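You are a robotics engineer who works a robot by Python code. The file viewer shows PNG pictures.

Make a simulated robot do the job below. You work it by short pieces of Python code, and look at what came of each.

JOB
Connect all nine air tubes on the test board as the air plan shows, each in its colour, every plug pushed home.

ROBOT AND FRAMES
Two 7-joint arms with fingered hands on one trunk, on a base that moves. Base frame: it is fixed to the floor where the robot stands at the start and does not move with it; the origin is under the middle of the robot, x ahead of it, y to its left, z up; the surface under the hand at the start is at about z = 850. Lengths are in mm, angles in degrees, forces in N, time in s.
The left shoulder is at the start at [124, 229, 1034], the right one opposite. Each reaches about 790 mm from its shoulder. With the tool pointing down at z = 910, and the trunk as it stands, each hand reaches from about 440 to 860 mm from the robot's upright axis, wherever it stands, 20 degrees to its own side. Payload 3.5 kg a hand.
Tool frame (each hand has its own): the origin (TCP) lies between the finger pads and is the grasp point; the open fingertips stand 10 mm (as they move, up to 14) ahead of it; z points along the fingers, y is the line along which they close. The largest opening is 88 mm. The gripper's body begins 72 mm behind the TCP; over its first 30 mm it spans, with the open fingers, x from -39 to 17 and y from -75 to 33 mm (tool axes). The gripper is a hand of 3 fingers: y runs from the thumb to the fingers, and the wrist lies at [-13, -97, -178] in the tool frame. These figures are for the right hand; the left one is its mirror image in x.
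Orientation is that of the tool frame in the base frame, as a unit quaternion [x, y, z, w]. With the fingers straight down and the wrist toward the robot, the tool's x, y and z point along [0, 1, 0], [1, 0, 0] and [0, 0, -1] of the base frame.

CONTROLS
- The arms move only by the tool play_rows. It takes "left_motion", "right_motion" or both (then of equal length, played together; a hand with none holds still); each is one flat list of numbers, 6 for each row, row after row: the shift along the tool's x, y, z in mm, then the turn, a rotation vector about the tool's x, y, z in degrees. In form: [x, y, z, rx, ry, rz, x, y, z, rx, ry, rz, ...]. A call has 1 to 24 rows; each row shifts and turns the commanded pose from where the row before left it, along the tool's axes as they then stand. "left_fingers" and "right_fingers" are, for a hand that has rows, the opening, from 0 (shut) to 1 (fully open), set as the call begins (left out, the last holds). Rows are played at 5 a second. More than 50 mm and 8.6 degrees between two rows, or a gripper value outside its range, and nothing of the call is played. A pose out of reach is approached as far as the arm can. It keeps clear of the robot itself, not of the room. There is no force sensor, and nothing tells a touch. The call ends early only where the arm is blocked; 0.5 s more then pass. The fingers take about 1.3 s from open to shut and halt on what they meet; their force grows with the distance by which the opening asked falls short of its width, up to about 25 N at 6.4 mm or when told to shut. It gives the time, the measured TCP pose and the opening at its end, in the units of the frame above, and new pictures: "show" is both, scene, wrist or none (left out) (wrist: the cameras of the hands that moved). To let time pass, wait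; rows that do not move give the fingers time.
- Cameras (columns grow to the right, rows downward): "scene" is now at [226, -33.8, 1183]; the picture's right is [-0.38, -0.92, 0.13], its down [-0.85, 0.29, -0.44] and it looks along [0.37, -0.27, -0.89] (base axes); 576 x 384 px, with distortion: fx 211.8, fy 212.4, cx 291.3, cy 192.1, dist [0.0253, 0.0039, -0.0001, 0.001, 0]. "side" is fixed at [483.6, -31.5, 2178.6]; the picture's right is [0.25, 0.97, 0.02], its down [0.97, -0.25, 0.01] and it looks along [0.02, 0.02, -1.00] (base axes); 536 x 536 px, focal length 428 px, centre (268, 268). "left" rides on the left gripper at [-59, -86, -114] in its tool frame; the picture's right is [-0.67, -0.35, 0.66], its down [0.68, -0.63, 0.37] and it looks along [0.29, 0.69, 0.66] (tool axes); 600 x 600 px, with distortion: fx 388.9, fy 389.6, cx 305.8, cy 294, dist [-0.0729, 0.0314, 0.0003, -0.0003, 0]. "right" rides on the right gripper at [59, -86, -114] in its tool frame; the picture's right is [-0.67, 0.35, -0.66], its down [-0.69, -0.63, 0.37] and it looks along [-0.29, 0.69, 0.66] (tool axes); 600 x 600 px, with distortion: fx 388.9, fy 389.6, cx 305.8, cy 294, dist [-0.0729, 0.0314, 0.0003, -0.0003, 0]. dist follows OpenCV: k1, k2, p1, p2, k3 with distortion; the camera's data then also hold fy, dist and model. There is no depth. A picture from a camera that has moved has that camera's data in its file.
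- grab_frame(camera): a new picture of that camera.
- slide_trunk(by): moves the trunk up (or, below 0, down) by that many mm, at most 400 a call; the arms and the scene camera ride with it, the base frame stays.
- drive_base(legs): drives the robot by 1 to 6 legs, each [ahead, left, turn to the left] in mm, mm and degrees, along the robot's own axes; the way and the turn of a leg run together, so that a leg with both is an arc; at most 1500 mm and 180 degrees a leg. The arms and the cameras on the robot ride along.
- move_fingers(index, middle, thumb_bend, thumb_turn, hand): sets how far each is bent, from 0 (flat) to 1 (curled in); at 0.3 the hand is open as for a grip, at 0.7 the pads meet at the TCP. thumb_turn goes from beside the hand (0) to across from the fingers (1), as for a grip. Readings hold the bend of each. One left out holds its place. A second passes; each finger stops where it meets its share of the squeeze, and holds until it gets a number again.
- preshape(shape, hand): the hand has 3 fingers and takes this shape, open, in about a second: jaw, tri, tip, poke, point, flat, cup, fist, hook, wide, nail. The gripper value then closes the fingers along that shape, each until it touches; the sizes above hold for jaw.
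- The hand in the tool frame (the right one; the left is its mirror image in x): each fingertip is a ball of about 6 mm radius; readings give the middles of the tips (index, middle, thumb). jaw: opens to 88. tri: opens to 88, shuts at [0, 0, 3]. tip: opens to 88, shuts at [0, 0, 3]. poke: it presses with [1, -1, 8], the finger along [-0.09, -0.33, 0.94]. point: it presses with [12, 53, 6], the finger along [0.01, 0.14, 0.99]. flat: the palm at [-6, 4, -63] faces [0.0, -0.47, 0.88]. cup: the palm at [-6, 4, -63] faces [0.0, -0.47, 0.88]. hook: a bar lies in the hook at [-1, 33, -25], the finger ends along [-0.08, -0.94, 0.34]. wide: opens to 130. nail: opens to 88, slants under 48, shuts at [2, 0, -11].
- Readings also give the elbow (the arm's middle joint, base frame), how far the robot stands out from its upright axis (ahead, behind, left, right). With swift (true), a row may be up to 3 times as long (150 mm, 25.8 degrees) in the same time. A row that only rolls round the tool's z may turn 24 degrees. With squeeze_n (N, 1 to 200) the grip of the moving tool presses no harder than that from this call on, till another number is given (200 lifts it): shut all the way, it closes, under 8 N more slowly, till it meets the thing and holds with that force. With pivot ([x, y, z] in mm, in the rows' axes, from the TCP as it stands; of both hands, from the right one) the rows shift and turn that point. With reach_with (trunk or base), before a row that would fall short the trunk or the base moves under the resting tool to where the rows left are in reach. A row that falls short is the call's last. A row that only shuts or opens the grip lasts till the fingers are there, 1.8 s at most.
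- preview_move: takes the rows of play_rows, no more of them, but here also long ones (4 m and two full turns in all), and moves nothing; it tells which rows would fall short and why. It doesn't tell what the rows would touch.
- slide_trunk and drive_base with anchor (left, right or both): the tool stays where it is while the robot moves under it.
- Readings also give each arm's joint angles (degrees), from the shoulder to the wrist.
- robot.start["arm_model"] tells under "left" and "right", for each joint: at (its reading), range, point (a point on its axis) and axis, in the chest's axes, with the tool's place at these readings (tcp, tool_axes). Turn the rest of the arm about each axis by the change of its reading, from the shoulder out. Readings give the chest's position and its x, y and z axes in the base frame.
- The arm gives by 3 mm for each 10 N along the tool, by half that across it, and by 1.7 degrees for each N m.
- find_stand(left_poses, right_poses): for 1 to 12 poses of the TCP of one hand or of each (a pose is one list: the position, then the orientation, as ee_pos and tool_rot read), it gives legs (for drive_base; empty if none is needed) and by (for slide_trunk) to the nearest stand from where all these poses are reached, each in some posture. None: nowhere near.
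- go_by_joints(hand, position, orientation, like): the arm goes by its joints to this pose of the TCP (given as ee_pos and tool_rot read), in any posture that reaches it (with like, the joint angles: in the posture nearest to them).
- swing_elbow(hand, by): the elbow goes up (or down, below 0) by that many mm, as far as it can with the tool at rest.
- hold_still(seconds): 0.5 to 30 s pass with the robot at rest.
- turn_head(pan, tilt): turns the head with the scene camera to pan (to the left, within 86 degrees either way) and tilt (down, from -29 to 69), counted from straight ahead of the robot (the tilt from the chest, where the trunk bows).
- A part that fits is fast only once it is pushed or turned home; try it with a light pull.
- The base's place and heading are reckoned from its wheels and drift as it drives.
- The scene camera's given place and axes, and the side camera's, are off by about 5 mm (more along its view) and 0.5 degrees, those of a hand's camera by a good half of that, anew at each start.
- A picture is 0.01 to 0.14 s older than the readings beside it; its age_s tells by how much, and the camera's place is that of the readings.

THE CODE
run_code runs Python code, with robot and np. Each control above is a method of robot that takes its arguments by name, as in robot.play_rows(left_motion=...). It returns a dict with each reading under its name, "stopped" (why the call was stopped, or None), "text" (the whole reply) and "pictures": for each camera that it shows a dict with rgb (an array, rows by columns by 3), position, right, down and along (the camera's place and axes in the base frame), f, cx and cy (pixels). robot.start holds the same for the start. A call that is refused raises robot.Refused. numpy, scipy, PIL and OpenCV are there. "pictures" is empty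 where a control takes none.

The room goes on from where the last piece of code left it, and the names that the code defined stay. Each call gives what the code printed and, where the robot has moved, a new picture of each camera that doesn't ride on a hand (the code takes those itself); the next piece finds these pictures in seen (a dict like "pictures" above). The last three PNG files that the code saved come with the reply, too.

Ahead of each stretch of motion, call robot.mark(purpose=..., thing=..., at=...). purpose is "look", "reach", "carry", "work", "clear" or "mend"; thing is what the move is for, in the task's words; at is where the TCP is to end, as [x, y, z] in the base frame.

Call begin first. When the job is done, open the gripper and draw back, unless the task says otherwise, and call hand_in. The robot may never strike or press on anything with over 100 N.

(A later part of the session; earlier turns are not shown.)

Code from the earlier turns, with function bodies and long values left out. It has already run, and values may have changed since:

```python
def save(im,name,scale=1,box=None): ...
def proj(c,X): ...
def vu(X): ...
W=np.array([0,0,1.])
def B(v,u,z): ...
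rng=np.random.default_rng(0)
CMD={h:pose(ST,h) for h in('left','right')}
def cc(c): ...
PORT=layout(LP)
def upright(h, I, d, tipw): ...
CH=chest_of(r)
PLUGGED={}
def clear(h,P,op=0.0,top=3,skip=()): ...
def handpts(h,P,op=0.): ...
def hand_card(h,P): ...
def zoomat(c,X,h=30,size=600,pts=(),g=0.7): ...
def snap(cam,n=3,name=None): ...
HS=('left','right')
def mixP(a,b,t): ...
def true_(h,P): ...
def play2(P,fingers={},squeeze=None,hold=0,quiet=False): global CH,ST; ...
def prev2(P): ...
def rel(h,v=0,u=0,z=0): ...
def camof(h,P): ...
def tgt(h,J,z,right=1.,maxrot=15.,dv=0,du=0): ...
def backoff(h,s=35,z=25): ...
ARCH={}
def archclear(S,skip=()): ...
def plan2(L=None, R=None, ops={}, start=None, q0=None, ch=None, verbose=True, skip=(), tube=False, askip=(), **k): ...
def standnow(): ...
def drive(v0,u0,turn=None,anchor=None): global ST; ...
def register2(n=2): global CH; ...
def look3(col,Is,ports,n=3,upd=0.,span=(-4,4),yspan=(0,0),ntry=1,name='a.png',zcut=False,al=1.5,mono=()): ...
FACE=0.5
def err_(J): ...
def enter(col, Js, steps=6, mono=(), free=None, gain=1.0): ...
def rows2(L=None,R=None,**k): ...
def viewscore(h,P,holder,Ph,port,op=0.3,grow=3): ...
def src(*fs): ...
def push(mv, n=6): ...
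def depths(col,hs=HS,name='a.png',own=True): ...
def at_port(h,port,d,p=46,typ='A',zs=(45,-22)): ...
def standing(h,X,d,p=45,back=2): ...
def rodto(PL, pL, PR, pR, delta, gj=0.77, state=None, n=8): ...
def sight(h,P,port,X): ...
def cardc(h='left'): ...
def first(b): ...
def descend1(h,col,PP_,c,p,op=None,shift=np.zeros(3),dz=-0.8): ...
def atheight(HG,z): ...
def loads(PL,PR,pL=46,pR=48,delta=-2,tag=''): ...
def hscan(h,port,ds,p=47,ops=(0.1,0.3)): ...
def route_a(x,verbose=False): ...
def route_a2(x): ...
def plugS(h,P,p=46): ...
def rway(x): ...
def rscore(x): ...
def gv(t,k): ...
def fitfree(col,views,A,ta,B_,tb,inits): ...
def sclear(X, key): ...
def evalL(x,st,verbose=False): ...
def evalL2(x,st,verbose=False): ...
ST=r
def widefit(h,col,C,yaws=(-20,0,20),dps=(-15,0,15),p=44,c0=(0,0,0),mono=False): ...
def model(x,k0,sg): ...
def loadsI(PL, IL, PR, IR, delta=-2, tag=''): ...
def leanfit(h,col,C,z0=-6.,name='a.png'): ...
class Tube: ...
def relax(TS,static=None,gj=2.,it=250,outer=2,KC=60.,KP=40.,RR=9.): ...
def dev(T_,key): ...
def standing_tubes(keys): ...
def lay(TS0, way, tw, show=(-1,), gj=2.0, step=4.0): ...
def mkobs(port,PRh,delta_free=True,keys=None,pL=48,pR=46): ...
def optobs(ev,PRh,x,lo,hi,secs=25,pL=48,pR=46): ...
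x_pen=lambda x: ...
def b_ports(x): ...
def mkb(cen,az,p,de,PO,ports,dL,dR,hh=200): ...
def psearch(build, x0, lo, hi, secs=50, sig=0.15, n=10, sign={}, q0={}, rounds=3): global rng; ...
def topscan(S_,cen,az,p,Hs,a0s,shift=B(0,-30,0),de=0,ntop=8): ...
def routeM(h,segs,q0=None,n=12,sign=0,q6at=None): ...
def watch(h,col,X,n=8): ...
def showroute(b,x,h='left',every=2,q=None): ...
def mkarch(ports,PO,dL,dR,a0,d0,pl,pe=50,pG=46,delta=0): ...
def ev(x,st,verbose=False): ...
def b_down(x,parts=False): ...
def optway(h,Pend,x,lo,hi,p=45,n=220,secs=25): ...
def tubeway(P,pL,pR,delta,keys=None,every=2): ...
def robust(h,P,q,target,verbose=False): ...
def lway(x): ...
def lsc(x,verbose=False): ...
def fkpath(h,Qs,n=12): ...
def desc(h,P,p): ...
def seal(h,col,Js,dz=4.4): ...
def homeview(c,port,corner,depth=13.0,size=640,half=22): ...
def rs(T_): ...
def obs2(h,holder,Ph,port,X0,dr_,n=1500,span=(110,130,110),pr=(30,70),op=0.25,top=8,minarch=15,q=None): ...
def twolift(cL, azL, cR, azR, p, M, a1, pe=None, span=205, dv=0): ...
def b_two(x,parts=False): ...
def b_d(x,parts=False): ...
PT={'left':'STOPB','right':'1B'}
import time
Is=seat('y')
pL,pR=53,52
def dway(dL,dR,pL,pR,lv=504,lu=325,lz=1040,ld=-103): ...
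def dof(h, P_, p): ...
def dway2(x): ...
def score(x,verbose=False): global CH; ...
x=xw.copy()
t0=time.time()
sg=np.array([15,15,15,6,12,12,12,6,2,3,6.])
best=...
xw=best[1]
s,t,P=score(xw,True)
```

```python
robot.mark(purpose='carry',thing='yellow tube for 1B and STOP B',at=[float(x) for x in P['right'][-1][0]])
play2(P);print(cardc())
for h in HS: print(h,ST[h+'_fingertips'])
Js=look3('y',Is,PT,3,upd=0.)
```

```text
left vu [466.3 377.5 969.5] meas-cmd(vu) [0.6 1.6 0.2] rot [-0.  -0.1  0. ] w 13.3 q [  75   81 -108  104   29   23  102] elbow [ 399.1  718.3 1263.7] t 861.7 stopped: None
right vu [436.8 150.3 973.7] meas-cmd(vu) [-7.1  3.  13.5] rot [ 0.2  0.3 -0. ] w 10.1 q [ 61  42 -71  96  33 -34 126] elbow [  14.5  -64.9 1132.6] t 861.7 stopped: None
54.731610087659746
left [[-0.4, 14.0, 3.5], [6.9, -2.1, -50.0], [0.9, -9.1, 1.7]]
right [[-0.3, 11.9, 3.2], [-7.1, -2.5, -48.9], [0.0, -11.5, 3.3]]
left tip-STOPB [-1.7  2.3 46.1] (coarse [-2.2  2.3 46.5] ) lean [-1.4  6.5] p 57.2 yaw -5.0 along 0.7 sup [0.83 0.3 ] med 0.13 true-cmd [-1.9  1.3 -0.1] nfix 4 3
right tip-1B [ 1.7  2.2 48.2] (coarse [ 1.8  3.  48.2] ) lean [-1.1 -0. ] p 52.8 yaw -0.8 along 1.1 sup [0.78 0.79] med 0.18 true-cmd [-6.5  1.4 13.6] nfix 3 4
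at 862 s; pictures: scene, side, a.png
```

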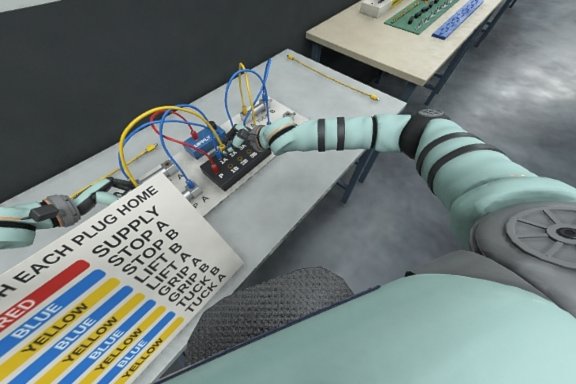

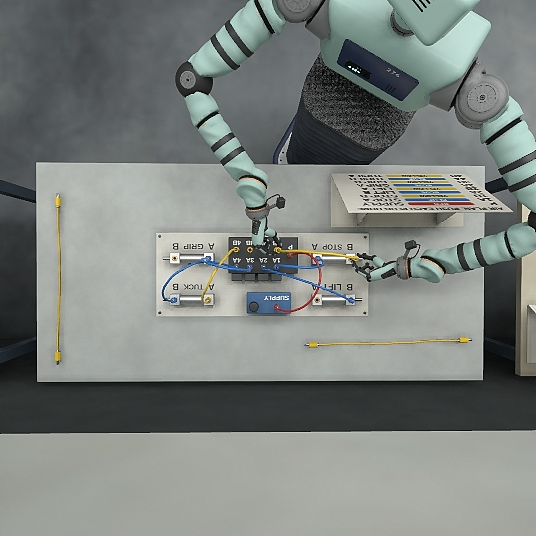

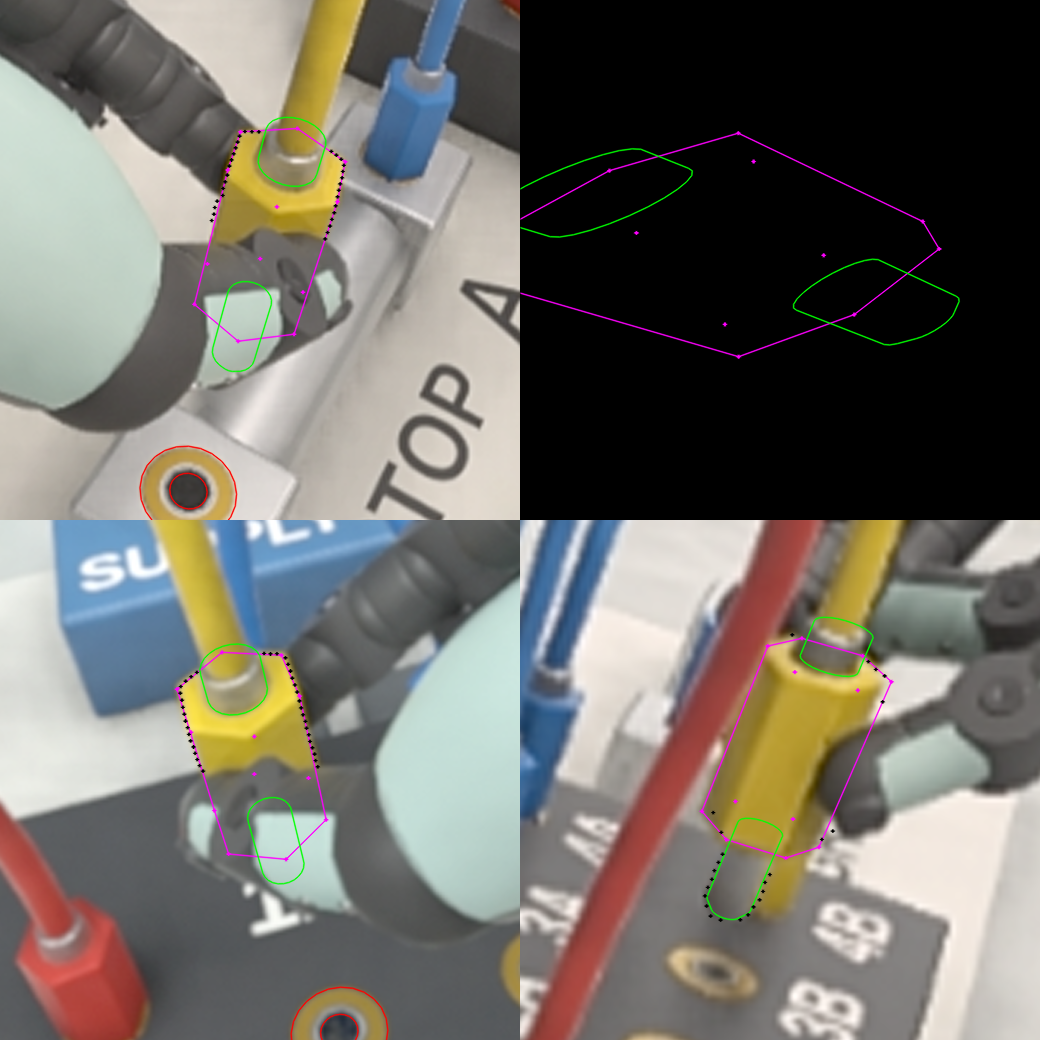

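```python
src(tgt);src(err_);print(FACE)
TR=tgt('right',Js['right'],FACE+3,1.)
for z in (45,30,18,8):
    for d in (-125,-130,-136):
        PL=upright('left',Js['left'],d,PORT['STOPB']+W*z);print(z,d,np.round(viewscore('left',PL,'right',TR,'1B',0.14),2),[round(sight('left',PL,'1B',ARCH[k]['X'])) for k in('P-SUP','1A-STOPA','2A-LIFTB')])
c=snap('left',2);save(zoomat(c,PORT['1B']+W*25,h=110,size=800),'a.png')
```

```text
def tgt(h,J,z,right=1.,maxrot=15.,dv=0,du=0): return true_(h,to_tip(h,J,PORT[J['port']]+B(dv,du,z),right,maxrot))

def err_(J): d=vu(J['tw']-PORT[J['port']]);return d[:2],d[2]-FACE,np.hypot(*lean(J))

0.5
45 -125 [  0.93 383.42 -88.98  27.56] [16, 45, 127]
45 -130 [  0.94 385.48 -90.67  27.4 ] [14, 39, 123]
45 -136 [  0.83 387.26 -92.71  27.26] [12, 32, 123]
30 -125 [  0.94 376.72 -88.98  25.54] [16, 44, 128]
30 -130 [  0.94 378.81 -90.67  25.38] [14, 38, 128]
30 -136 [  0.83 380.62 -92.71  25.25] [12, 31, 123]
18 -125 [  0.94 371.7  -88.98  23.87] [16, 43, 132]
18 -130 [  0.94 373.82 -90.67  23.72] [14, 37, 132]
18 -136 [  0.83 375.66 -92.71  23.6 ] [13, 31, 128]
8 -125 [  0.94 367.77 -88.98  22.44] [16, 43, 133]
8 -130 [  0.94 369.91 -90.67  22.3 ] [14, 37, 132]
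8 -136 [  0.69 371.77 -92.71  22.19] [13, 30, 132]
at 862 s; pictures: a.png
```

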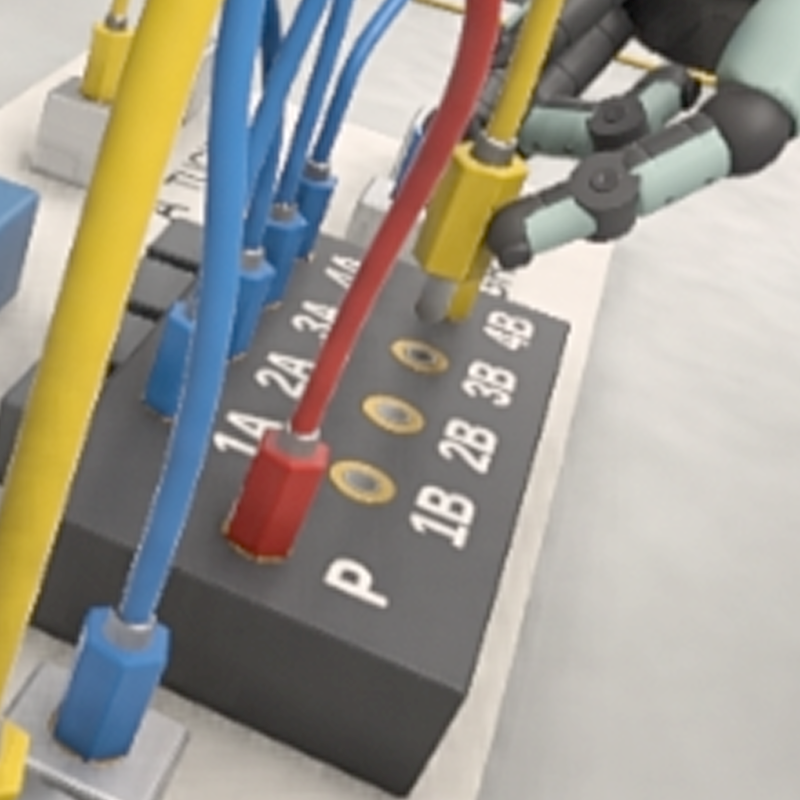

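```python
robot.mark(purpose='work',thing='yellow plug into port 1B',at=[float(x) for x in TR[0]])
TL=tgt('left',Js['left'],22,0.6);TR=tgt('right',Js['right'],FACE+3,1.)
c0={h:true_(h,CMD[h]) for h in HS}
rows2([mixP(c0['left'],TL,t) for t in(0.45,0.85,1)],[mixP(c0['right'],TR,t) for t in(0.45,0.85,1)],quiet=True)
for h in HS: print(h,ST[h+'_fingertips'])
Js=look3('y',Js,PT,3,mono=('left',))
```

```text
left [[-0.4, 14.0, 3.5], [6.9, -2.1, -50.0], [0.9, -9.1, 1.7]]
right [[-0.3, 11.9, 3.2], [-7.1, -2.5, -48.9], [0.0, -11.5, 3.3]]
left tip-STOPB [ 0.3 -1.  22.3] (coarse [-0.5  1.  22.8] ) lean [-0.7  2.3] p 56.8 yaw -5.2 along 1.1 sup [0.83] med 0.10 true-cmd [-1.4  1.   0.5] nfix 2 2
right tip-1B [ 0.2 -0.6  3.1] (coarse [ 0.2 -0.3  3.2] ) lean [-0.6 -0.1] p 53.1 yaw -0.8 along 1.8 sup [0.76 0.91] med 0.20 true-cmd [-6.7  0.9 13.9] nfix 2 2
at 863 s; pictures: scene, side, a.png
```

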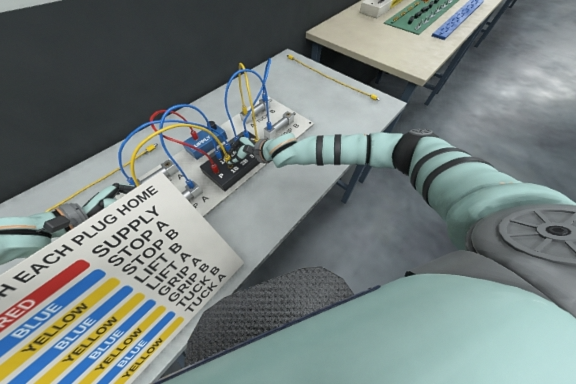

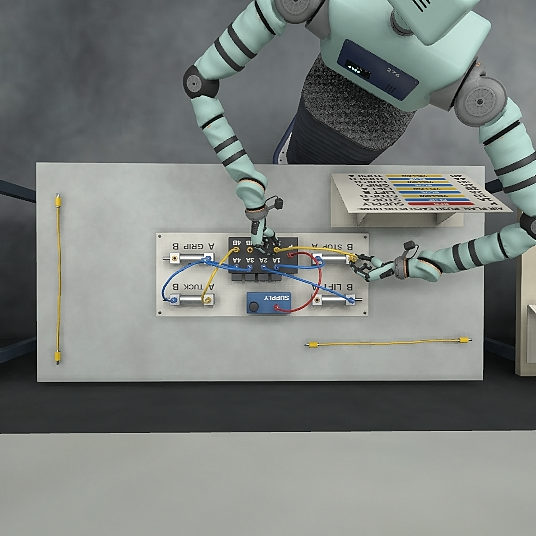

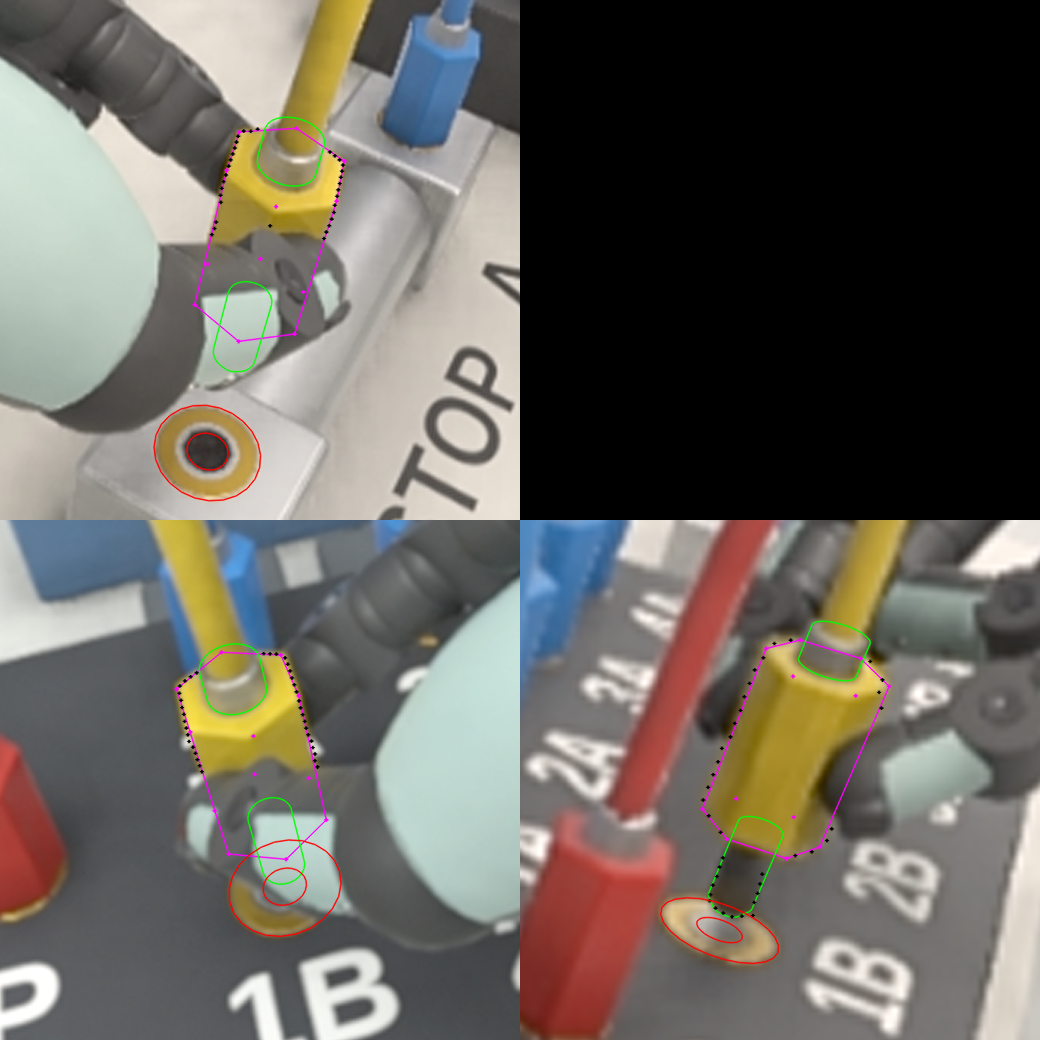

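```python
JL=Js['left']
J1,ok=enter('y',{'right':Js['right']},3,free={});print(ok,err_(J1['right']))
```

```text
right in
right tip-1B [ 0.9  0.8 -0.6] (coarse [ 0.9  1.  -0.4] ) lean [-2.2  2.3] p 52.2 yaw -4.0 along 2.0 sup [0.86 0.91] med 0.17 true-cmd [-6.2  0.4 14.8] nfix 2 2
True (array([0.9, 0.8]), np.float64(-1.1), np.float64(3.210002689310189))
at 864 s; pictures: scene, side, a.png
```

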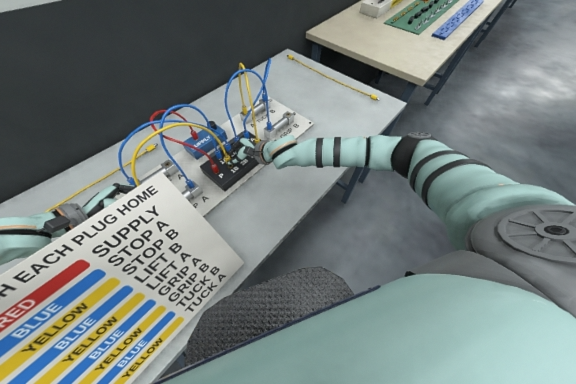

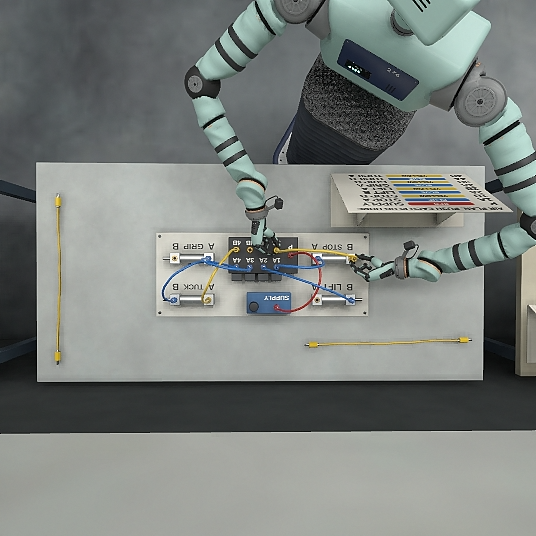

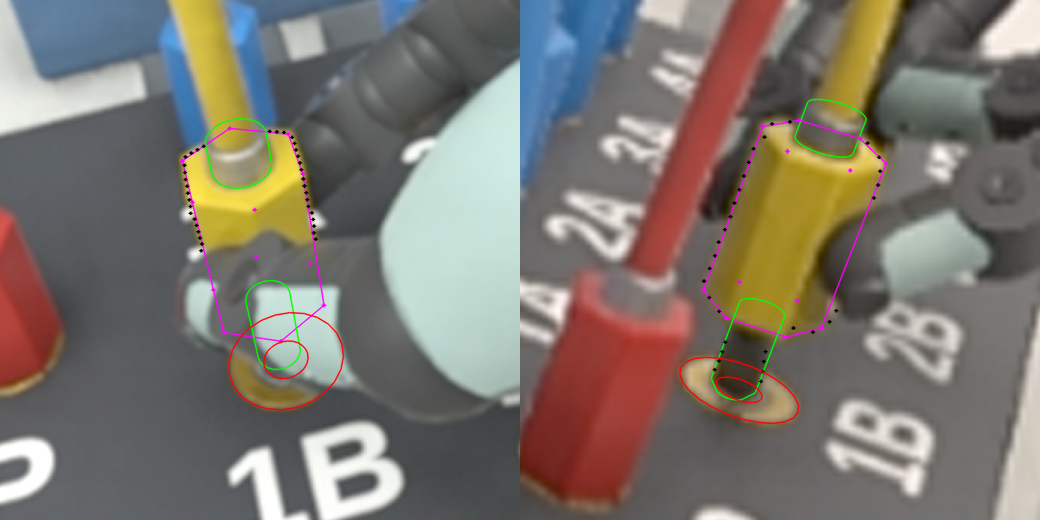

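```python
h='right'
rows2(None,[rel(h,-0.7,0,-2.2),rel(h,-0.9,0,-4.8)],quiet=True)
J1=look3('y',{h:J1[h]},PT,3,span=(0,0),zcut=True);print(err_(J1[h]),ST['right_fingertips'])
```

```text
right tip-1B [ 0.1  2.7 -3.6] (coarse [ 0.1  2.4 -2.7] ) lean [-1.3  2.9] p 51.3 yaw -3.6 along 0.3 sup [0.87 0.86] med 0.21 true-cmd [-5.7  2.1 14.8] nfix 1 2
(array([0.1, 2.7]), np.float64(-4.1), np.float64(3.13401872223653)) [[0.4, 12.0, 3.3], [-7.1, -2.5, -48.9], [0.2, -10.2, 2.0]]
at 865 s; pictures: scene, side, a.png
```

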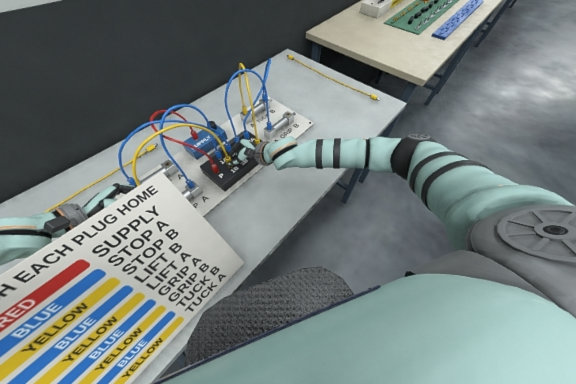

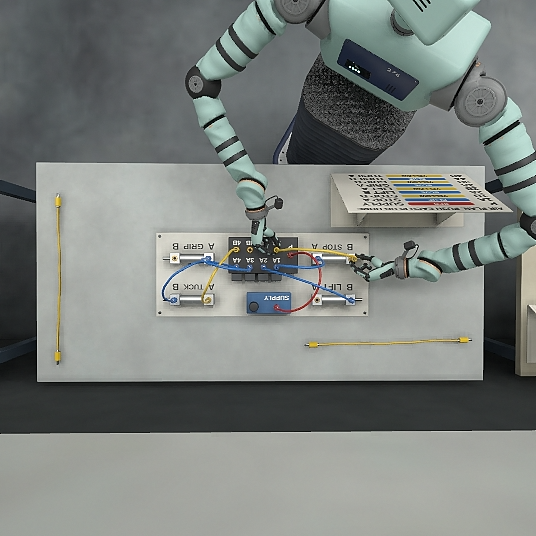

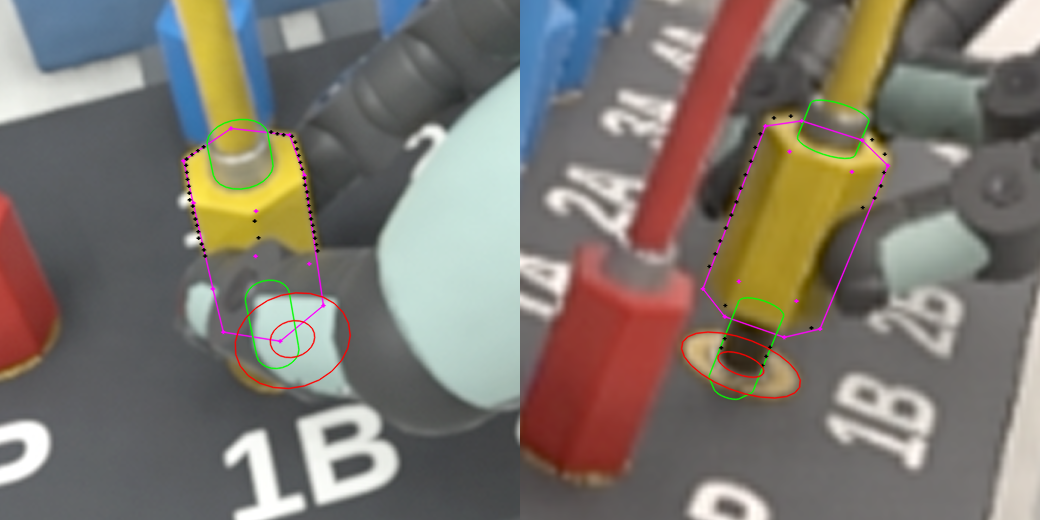

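```python
push({'right':(-0.5,0.9,18.5)});print(ST['right_fingertips'])
D_=depths('y',('right',));print(D_)
```

```text
right vu [435.3 147.7 908.1] meas-cmd(vu) [-4.8  1.1 20.3] rot [-0.2  0.5 -0.6] w 9.2 q [ 52  36 -68  87  22 -26 122] elbow [   3.3  -40.4 1081.3] t 866.4 stopped: None
[[0.8, 11.0, 2.7], [-7.1, -2.5, -48.9], [3.0, -8.0, 2.2]]
1B depth 13.1 lean [-0.1 -1. ] sup 0.79 med 0.48 [14, 21]
    right true-cmd [-6.5  0.9 20.7] nfix 1 1
{'right': np.float64(13.05645315988022)}
at 866 s; pictures: scene, side, a.png
```

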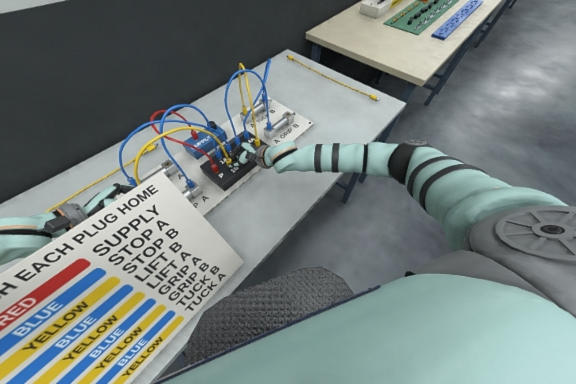

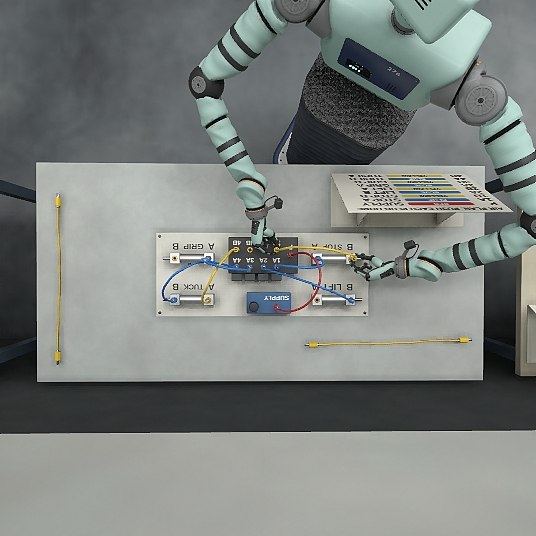

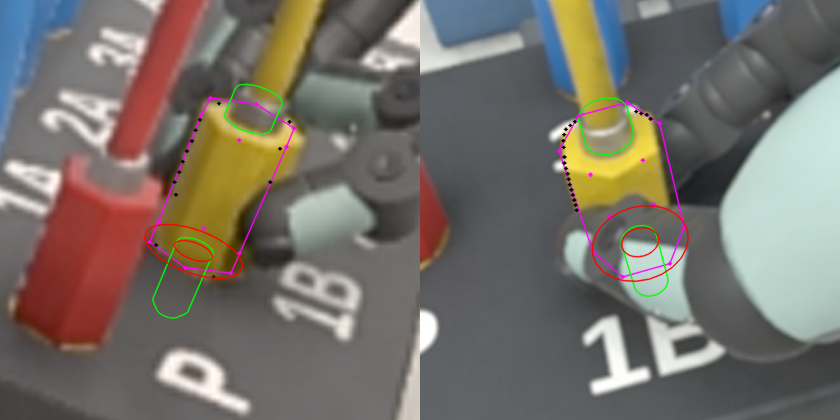

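```python
h='right';rows2(None,[rel(h,0,0,z) for z in(4.5,9,12.5)]);print(ST['right_fingertips'])
D_=depths('y',('right',));print(D_)
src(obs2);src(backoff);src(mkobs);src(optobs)
```

```text
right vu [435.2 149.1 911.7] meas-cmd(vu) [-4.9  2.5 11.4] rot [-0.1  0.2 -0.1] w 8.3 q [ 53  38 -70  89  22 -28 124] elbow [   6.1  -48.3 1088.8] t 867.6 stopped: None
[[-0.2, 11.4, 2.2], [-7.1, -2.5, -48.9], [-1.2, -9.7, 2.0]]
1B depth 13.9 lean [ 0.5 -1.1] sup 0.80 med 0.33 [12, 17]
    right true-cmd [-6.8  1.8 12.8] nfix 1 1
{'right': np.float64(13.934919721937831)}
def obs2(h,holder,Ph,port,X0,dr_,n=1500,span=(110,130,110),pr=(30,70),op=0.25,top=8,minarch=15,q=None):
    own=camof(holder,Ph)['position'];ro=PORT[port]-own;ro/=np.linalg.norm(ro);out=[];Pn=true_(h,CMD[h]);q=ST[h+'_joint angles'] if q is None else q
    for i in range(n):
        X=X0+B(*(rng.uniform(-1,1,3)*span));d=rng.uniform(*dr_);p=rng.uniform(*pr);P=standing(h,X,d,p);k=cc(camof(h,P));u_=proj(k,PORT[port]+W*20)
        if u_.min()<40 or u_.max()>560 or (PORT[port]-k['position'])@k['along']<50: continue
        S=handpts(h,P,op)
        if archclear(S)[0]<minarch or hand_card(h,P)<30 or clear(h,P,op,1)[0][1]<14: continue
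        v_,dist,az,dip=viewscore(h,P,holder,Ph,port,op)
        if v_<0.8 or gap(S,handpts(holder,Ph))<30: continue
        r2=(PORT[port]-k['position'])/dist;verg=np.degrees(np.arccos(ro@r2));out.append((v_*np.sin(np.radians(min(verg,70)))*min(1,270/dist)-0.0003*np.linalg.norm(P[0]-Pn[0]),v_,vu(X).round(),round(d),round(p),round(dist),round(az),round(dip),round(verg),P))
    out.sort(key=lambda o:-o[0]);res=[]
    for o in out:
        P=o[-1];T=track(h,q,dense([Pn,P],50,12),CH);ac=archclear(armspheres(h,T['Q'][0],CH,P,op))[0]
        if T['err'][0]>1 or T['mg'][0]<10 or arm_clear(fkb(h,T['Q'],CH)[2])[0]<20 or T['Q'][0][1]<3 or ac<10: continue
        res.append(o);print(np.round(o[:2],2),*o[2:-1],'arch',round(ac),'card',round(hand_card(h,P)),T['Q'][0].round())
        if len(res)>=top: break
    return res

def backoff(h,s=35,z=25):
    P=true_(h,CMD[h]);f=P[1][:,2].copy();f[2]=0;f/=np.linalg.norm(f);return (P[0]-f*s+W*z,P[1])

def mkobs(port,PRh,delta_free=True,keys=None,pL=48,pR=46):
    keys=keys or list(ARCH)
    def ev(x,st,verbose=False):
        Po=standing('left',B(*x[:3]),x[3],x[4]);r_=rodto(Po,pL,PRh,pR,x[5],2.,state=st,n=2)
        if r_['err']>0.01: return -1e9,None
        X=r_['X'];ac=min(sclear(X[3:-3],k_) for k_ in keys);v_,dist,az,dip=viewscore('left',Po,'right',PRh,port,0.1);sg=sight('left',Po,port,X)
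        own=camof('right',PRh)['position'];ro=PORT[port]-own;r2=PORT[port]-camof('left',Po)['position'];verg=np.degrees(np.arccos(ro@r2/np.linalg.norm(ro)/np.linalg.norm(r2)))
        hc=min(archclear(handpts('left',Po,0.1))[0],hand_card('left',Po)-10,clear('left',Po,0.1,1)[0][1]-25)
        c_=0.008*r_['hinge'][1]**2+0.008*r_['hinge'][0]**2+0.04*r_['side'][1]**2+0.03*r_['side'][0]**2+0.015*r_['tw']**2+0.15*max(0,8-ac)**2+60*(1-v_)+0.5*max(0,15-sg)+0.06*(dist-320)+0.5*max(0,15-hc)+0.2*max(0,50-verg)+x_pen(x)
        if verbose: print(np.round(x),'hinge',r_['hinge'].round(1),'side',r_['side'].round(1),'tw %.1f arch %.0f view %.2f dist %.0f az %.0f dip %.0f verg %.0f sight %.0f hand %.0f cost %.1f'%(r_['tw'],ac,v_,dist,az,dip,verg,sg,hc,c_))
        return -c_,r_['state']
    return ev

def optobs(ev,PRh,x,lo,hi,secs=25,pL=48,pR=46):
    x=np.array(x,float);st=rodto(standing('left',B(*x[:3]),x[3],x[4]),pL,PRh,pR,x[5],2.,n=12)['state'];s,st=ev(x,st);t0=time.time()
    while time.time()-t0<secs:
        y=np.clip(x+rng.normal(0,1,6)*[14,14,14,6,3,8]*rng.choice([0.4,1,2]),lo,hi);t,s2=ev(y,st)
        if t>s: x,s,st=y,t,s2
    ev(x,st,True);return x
at 868 s; pictures: scene, side, a.png
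```

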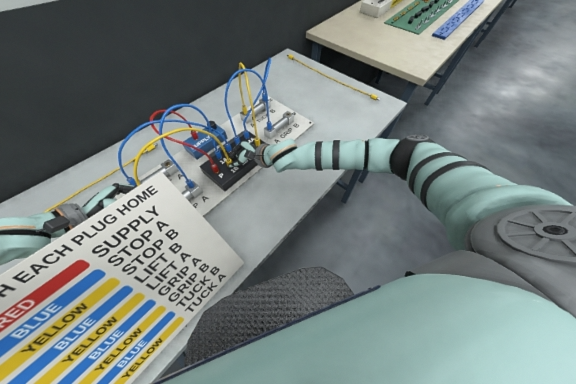

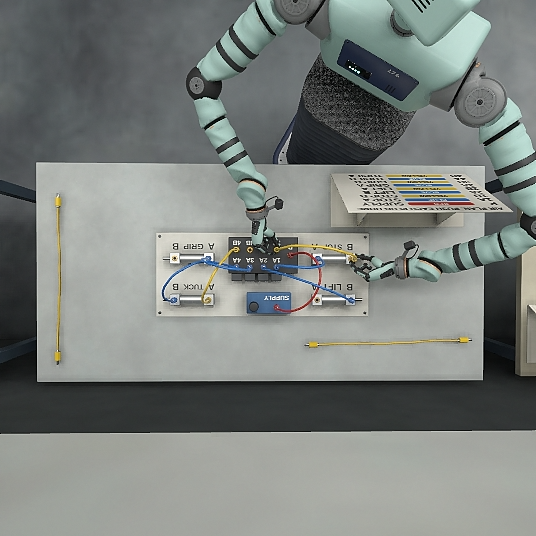

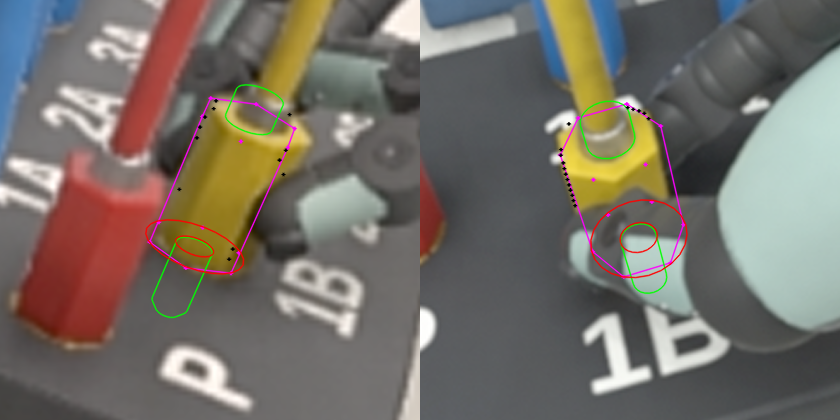

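```python
PLUGGED['1B']='y'
PLh=upright('left',JL,-130,PORT['STOPB']+W*2)
r_=rodto(PLh,57,true_('right',CMD['right']),52,0,2.,n=12);ARCH['1B-STOPB']=dict(X=r_['X'],col='y')
print({k:list(v.keys()) for k,v in ARCH.items()})
t0=time.time();res=obs2('right','left',PLh,'STOPB',B(370,220,970),(40,130),n=2500,span=(60,70,60),top=10);print(time.time()-t0)
```

```text
{'4A-TUCKB': ['X', 'col', 'a', 'b'], '4B-TUCKA': ['X', 'col', 'a', 'b'], '3A-GRIPA': ['X', 'col', 'a', 'b'], 'P-SUP': ['X', 'col', 'a', 'b'], '1A-STOPA': ['X', 'col', 'a', 'b'], '2A-LIFTB': ['X', 'col', 'a', 'b'], '1B-STOPB': ['X', 'col']}
[0.91 1.  ] [413. 253. 922.] 70 60 267 46 32 85 arch 20 card 85 [ 53.  32. -71.  91.  29. -18. 110.]
[0.91 1.  ] [409. 257. 916.] 78 35 244 40 39 76 arch 16 card 43 [ 71.  31. -85.  93.  47. -36. 104.]
[0.91 1.  ] [410. 259. 918.] 69 57 260 43 32 83 arch 26 card 72 [ 52.  31. -70.  92.  29. -24. 112.]
[0.91 1.  ] [411. 260. 917.] 73 60 263 45 31 86 arch 22 card 83 [ 55.  32. -75.  89.  30. -14. 109.]
[0.9 1. ] [414. 257. 951.] 55 54 265 37 41 73 arch 26 card 45 [ 44.  25. -58. 102.  24. -52. 123.]
[0.9 1. ] [414. 260. 949.] 51 69 268 37 35 78 arch 33 card 58 [ 30.  19. -50.  99.   8. -36. 122.]
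[0.9 1. ] [385. 257. 926.] 67 41 264 34 38 74 arch 47 card 41 [ 55.  32. -71. 104.  36. -52. 117.]
[0.9 1. ] [411. 259. 960.] 41 67 266 31 39 72 arch 39 card 37 [ 25.  12. -47. 104.  -0. -51. 128.]
[0.9 1. ] [399. 263. 945.] 48 61 267 32 37 74 arch 47 card 41 [ 31.  19. -52. 105.  10. -52. 125.]
[0.9 1. ] [386. 262. 927.] 64 44 262 32 38 74 arch 50 card 37 [ 51.  30. -67. 104.  33. -54. 119.]
24.304269790649414
at 868 s; pictures: none, as the robot has not moved
```

```python
for X,d,p in (((392,215,940),62,52),((392,235,935),64,54),((385,200,945),60,52),((380,170,950),58,52)):
    Po=standing('right',B(*X),d,p);k=cc(camof('right',Po));print(X,np.round(viewscore('right',Po,'left',PLh,'STOPB',0.25),2),proj(k,PORT['STOPB']+W*20).round(),round(hand_card('right',Po)),archclear(handpts('right',Po,0.27)),clear('right',Po,0.27,1))
Po=standing('right',B(392,228,938),64,53)
P,info,qe=plan2(None,[backoff('right',30,18),standing('right',B(388,175,945),60,53),Po],ops={'right':0.27},skip=('plug1B',),askip=())
for p_ in P['right']: print(vu(p_[0]).round(),clear('right',p_,0.27,1),archclear(handpts('right',p_,0.27)))
```

```text
(392, 215, 940) [  0.57 297.46  43.95  34.06] [ 17. 349.] 96 (26.502807683766825, '1B-STOPB') [('index/plugP', 34.2)]
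(392, 235, 935) [  0.96 287.22  41.54  33.72] [ 57. 338.] 84 (32.570308963004166, '1B-STOPB') [('index/manifold', 36.6)]
(385, 200, 945) [6.0000e-02 3.1115e+02 4.4630e+01 3.3470e+01] [ -6. 359.] 110 (28.934830343433276, '1B-STOPB') [('index/plug1B', 40.4)]
(380, 170, 950) [  0.   332.83  47.69  32.04] [-55. 378.] 137 (29.004785687514207, '1B-STOPB') [('index/plug1B', 34.4)]
   right {'err': 0.0, 'mg': 41, 'ez': 1068, 'card': 89, 'self': 153, 'clear': ('thumb/manifold', 17.4, 1), 'q': [49, 36, -65, 102, 31, -37, 114], 'arch': (12, '1B-STOPB', 2), 'archend': 29}
   {'gap': (148, 5), 'rows': 5}
[433. 147. 912.] [('index/plug1B', 0.8)] (14.463093742688486, '1B-STOPB')
[425. 135. 921.] [('index/plug1B', 10.5)] (16.175197350038406, '1B-STOPB')
[404. 143. 938.] [('index/plug1B', 7.1)] (12.170593091315045, '1B-STOPB')
[390. 174. 946.] [('index/plug1B', 22.8)] (19.193008525575113, '1B-STOPB')
[390. 208. 944.] [('index/plugP', 34.8)] (25.97755774528963, '1B-STOPB')
[391. 226. 941.] [('index/manifold', 37.8)] (29.296845684546348, '1B-STOPB')
at 868 s; pictures: none, as the robot has not moved
```

```python
Po=standing('right',B(392,240,935),65,54)
P,info,qe=plan2(None,[backoff('right',22,10),backoff('right',50,22),standing('right',B(370,170,942),60,53),Po],ops={'right':0.27},skip=('plug1B',))
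cl_=[clear('right',p_,0.27,1)[0] for p_ in P['right']];print(cl_)
if min(c_[1] for c_ in cl_[1:])>7 and prev2(P):
    robot.mark(purpose='clear',thing='yellow plug in port 1B',at=[float(x) for x in Po[0]])
    rows2(None,[rel('right',0,0,-2)],fingers={'right':0.27},quiet=True)
    P['right'][0]=true_('right',CMD['right']);play2(P)
    Js=look3('y',{'left':JL},PT,3)
```

```text
right {'err': 0.0, 'mg': 38, 'ez': 1058, 'card': 80, 'self': 148, 'clear': ('thumb/manifold', 16.2, 1), 'q': [47, 34, -64, 102, 31, -36, 112], 'arch': (18, '1B-STOPB', 1), 'archend': 34}
   {'gap': (137, 6), 'rows': 6}
[('index/plug1B', 0.8), ('index/plug1B', 12.3), ('index/manifold', 31.4), ('index/plug1B', 27.9), ('index/plug1B', 38.8), ('index/manifold', 36.1), ('index/manifold', 38.6)]
every row is in reach
right vu [393.  238.5 940.9] meas-cmd(vu) [-4.8  1.3 14.7] rot [-0.5  0.2  0.1] w 23.6 q [ 53  36 -71 102  25 -35 124] elbow [   7.2  -43.2 1079.8] t 870.4 stopped: None
left tip-STOPB [ 0.7 -3.5 20.8] (coarse [ 0.7 -3.4 20.8] ) lean [ 0.5 -0.4] p 55.4 yaw -2.6 along 2.2 sup [0.71 0.9 ] med 0.11 true-cmd [-2.   1.6  0.1] nfix 1 2
at 870 s; pictures: scene, side, a.png
```

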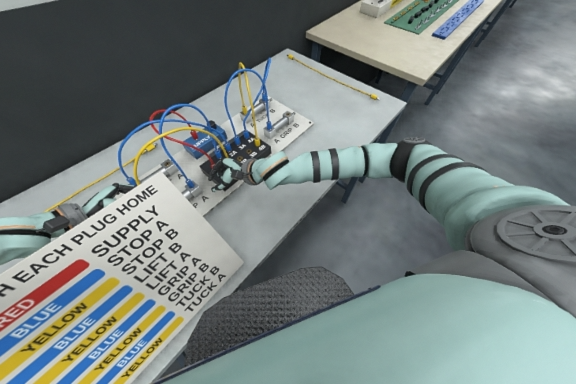

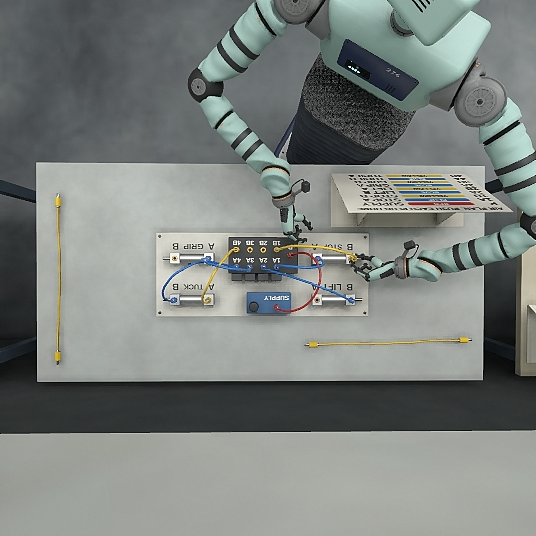

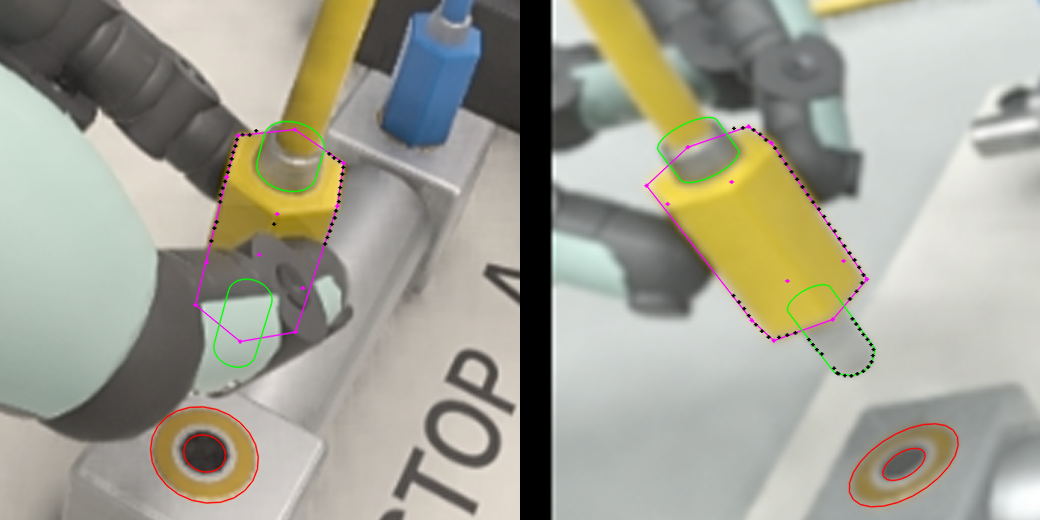

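```python
robot.mark(purpose='work',thing='yellow plug into STOP B',at=[float(x) for x in PORT['STOPB']+W*16])
Js,ok=enter('y',Js,3,free={});print(ok,err_(Js['left']),ST['left_fingertips'])
```

```text
left hover
left tip-STOPB [-0.1 -0.   1.9] (coarse [-0.3 -0.2  2. ] ) lean [-0.3 -1. ] p 54.5 yaw -2.7 along 2.5 sup [0.83 0.87] med 0.15 true-cmd [-1.7  2.2  0.4] nfix 2 2
   left in
left tip-STOPB [-0.9 -1.  -1.5] (coarse [-1.1 -1.1 -1.4] ) lean [-1.4 -2.3] p 52.8 yaw -2.7 along 2.7 sup [0.71 0.88] med 0.16 true-cmd [-1.8  1.9  0.2] nfix 1 2
True (array([-0.9, -1. ]), np.float64(-2.0), np.float64(2.706116742866168)) [[-0.1, 13.6, 3.6], [6.9, -2.1, -50.0], [-0.8, -9.2, 2.2]]
at 872 s; pictures: scene, side, a.png
```

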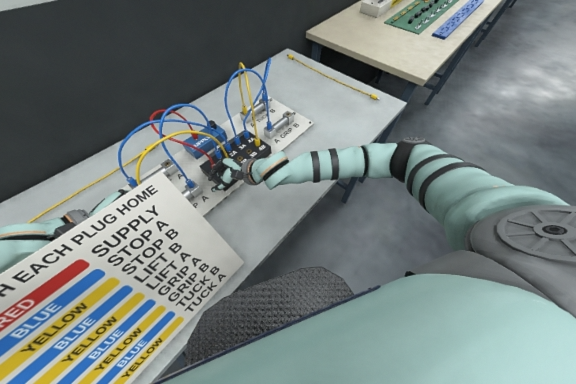

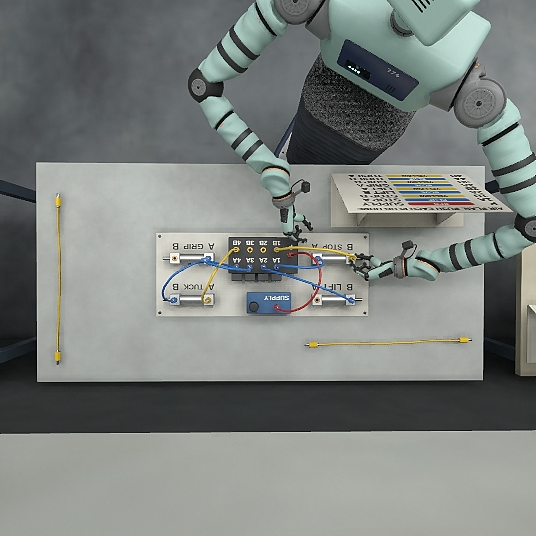

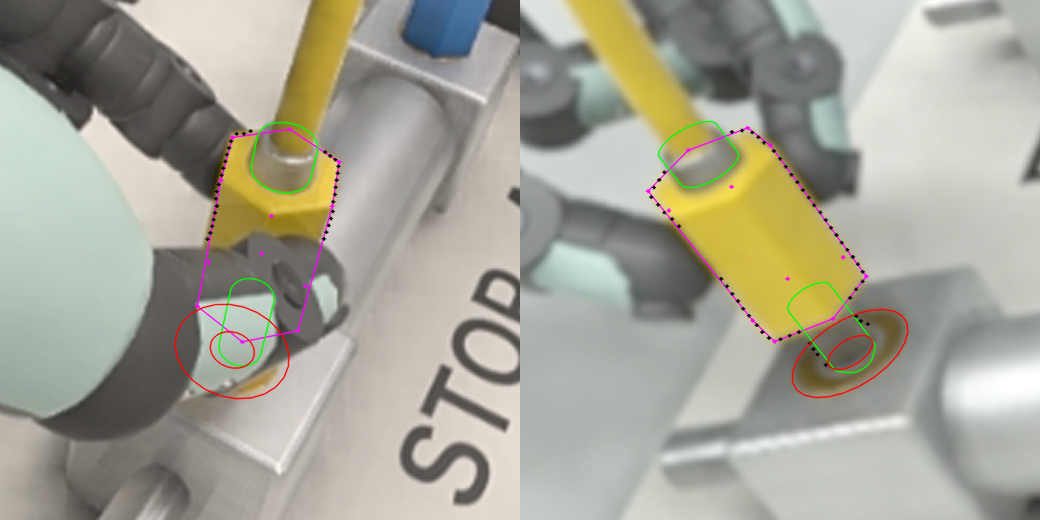

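```python
Js,e=seal('left','y',Js,4.2);print(e,ST['left_fingertips'])
```

```text
left tip-STOPB [-0.6 -1.2 -3.2] (coarse [-0.6 -1.  -3.2] ) lean [-2.4 -1.8] p 52.6 yaw -3.8 along 1.4 sup [0.68 0.86] med 0.15 true-cmd [-1.2  1.5  1.4] nfix 1 2
(array([-0.6, -1.2]), np.float64(-3.7), np.float64(2.9748227529837004)) [[-0.1, 13.6, 3.6], [6.9, -2.1, -50.0], [-0.9, -8.6, 2.2]]
at 873 s; pictures: scene, side, a.png
```

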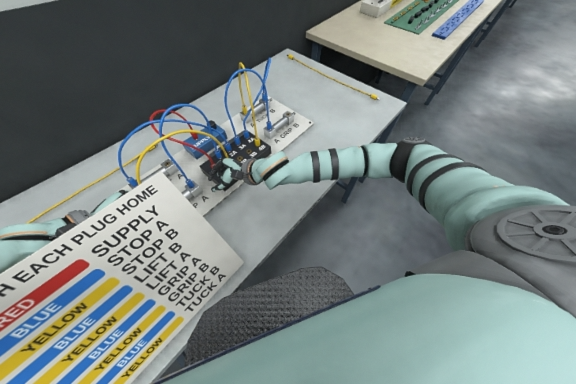

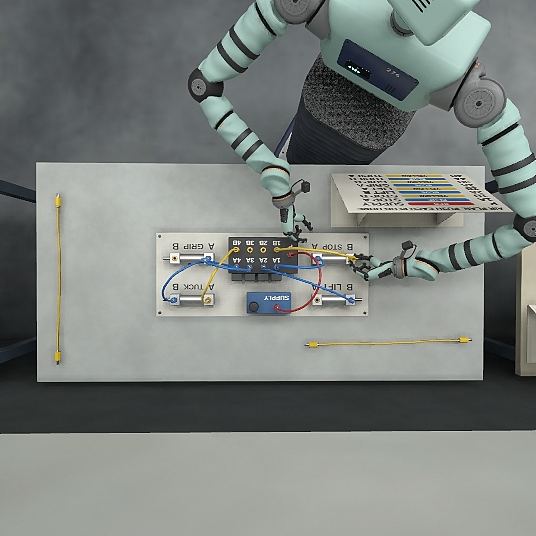

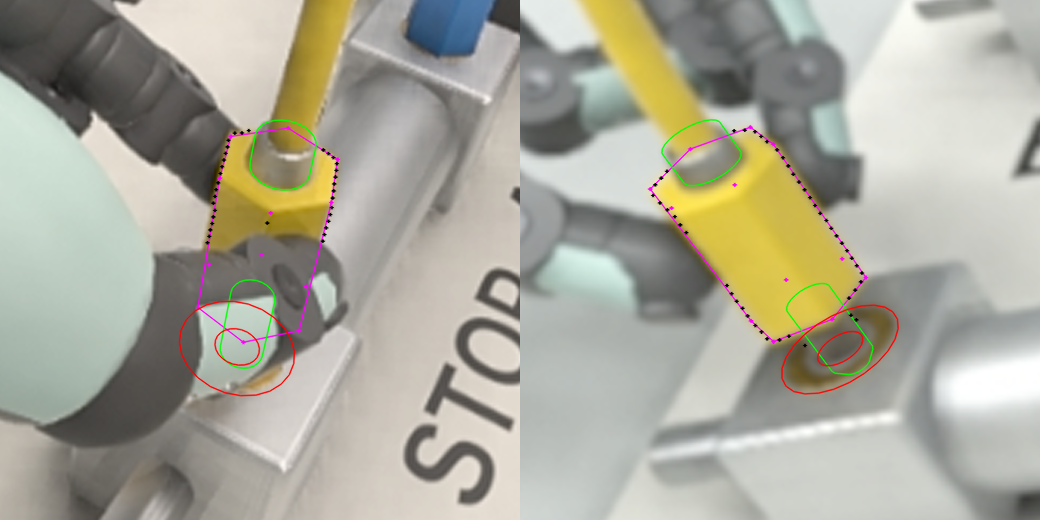

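```python
push({'left':(-1.2,-0.9,19)});print(ST['left_fingertips'])
D_=depths('y',('left',));print(D_)
```

```text
left vu [466.6 380.4 907.2] meas-cmd(vu) [1.3 2.3 7.1] rot [-0.2 -0.4  0.5] w 12.8 q [ 60  73 -99  94  32  31  87] elbow [ 399.9  715.2 1199.8] t 874.6 stopped: None
[[-0.3, 12.9, 2.8], [7.1, -2.4, -49.4], [-4.0, -7.5, 1.2]]
STOPB depth 12.8 lean [-2.1  1.8] sup 0.78 med 0.30 [26, 37]
    left true-cmd [-0.2  2.7  7.1] nfix 1 1
{'left': np.float64(12.837253680952585)}
at 875 s; pictures: scene, side, a.png
```

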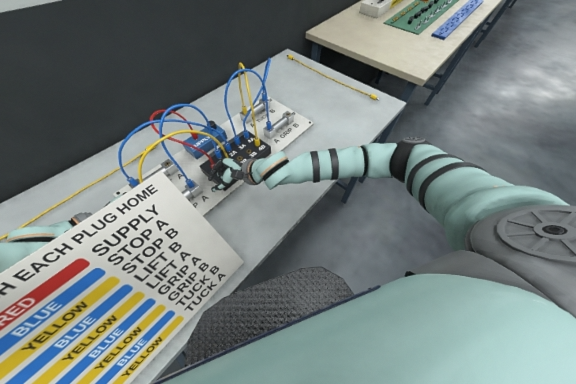

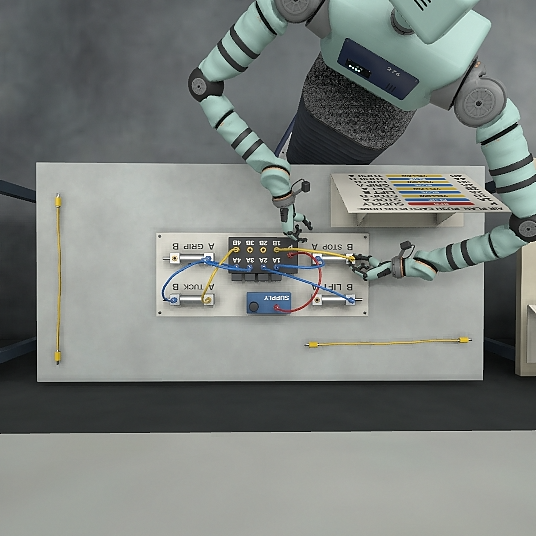

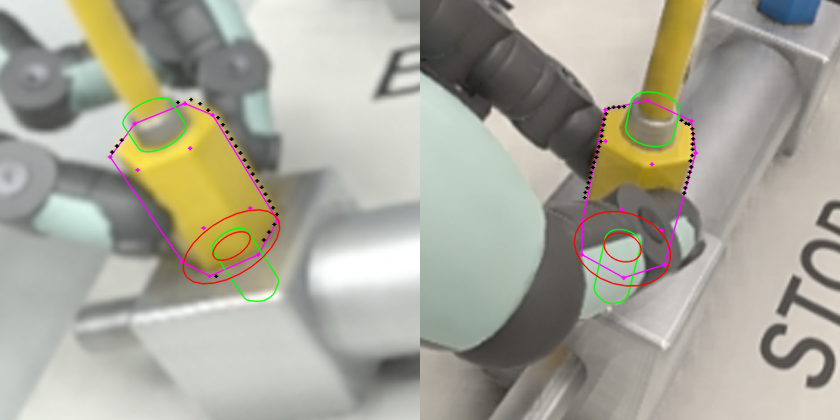

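```python
h='left';rows2([rel(h,0,0,z) for z in(4.5,9,12.5)],None);print(ST['left_fingertips'])
D_=depths('y',('left',));print(D_);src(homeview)
```

```text
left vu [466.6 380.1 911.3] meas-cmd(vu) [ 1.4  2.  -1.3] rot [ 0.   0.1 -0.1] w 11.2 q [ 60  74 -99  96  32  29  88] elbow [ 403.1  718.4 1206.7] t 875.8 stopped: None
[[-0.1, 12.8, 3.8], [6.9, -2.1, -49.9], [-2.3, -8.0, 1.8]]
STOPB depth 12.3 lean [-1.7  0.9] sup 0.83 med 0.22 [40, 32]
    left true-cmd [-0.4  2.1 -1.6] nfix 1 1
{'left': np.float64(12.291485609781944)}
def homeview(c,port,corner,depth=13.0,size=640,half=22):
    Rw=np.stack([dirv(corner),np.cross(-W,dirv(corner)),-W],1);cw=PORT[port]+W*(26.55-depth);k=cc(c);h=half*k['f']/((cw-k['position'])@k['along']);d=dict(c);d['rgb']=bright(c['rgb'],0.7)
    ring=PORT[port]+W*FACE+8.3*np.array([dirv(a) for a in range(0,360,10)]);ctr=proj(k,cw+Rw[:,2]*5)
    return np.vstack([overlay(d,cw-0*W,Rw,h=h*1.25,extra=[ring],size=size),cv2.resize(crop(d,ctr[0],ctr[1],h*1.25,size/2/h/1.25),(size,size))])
at 876 s; pictures: scene, side, a.png
```

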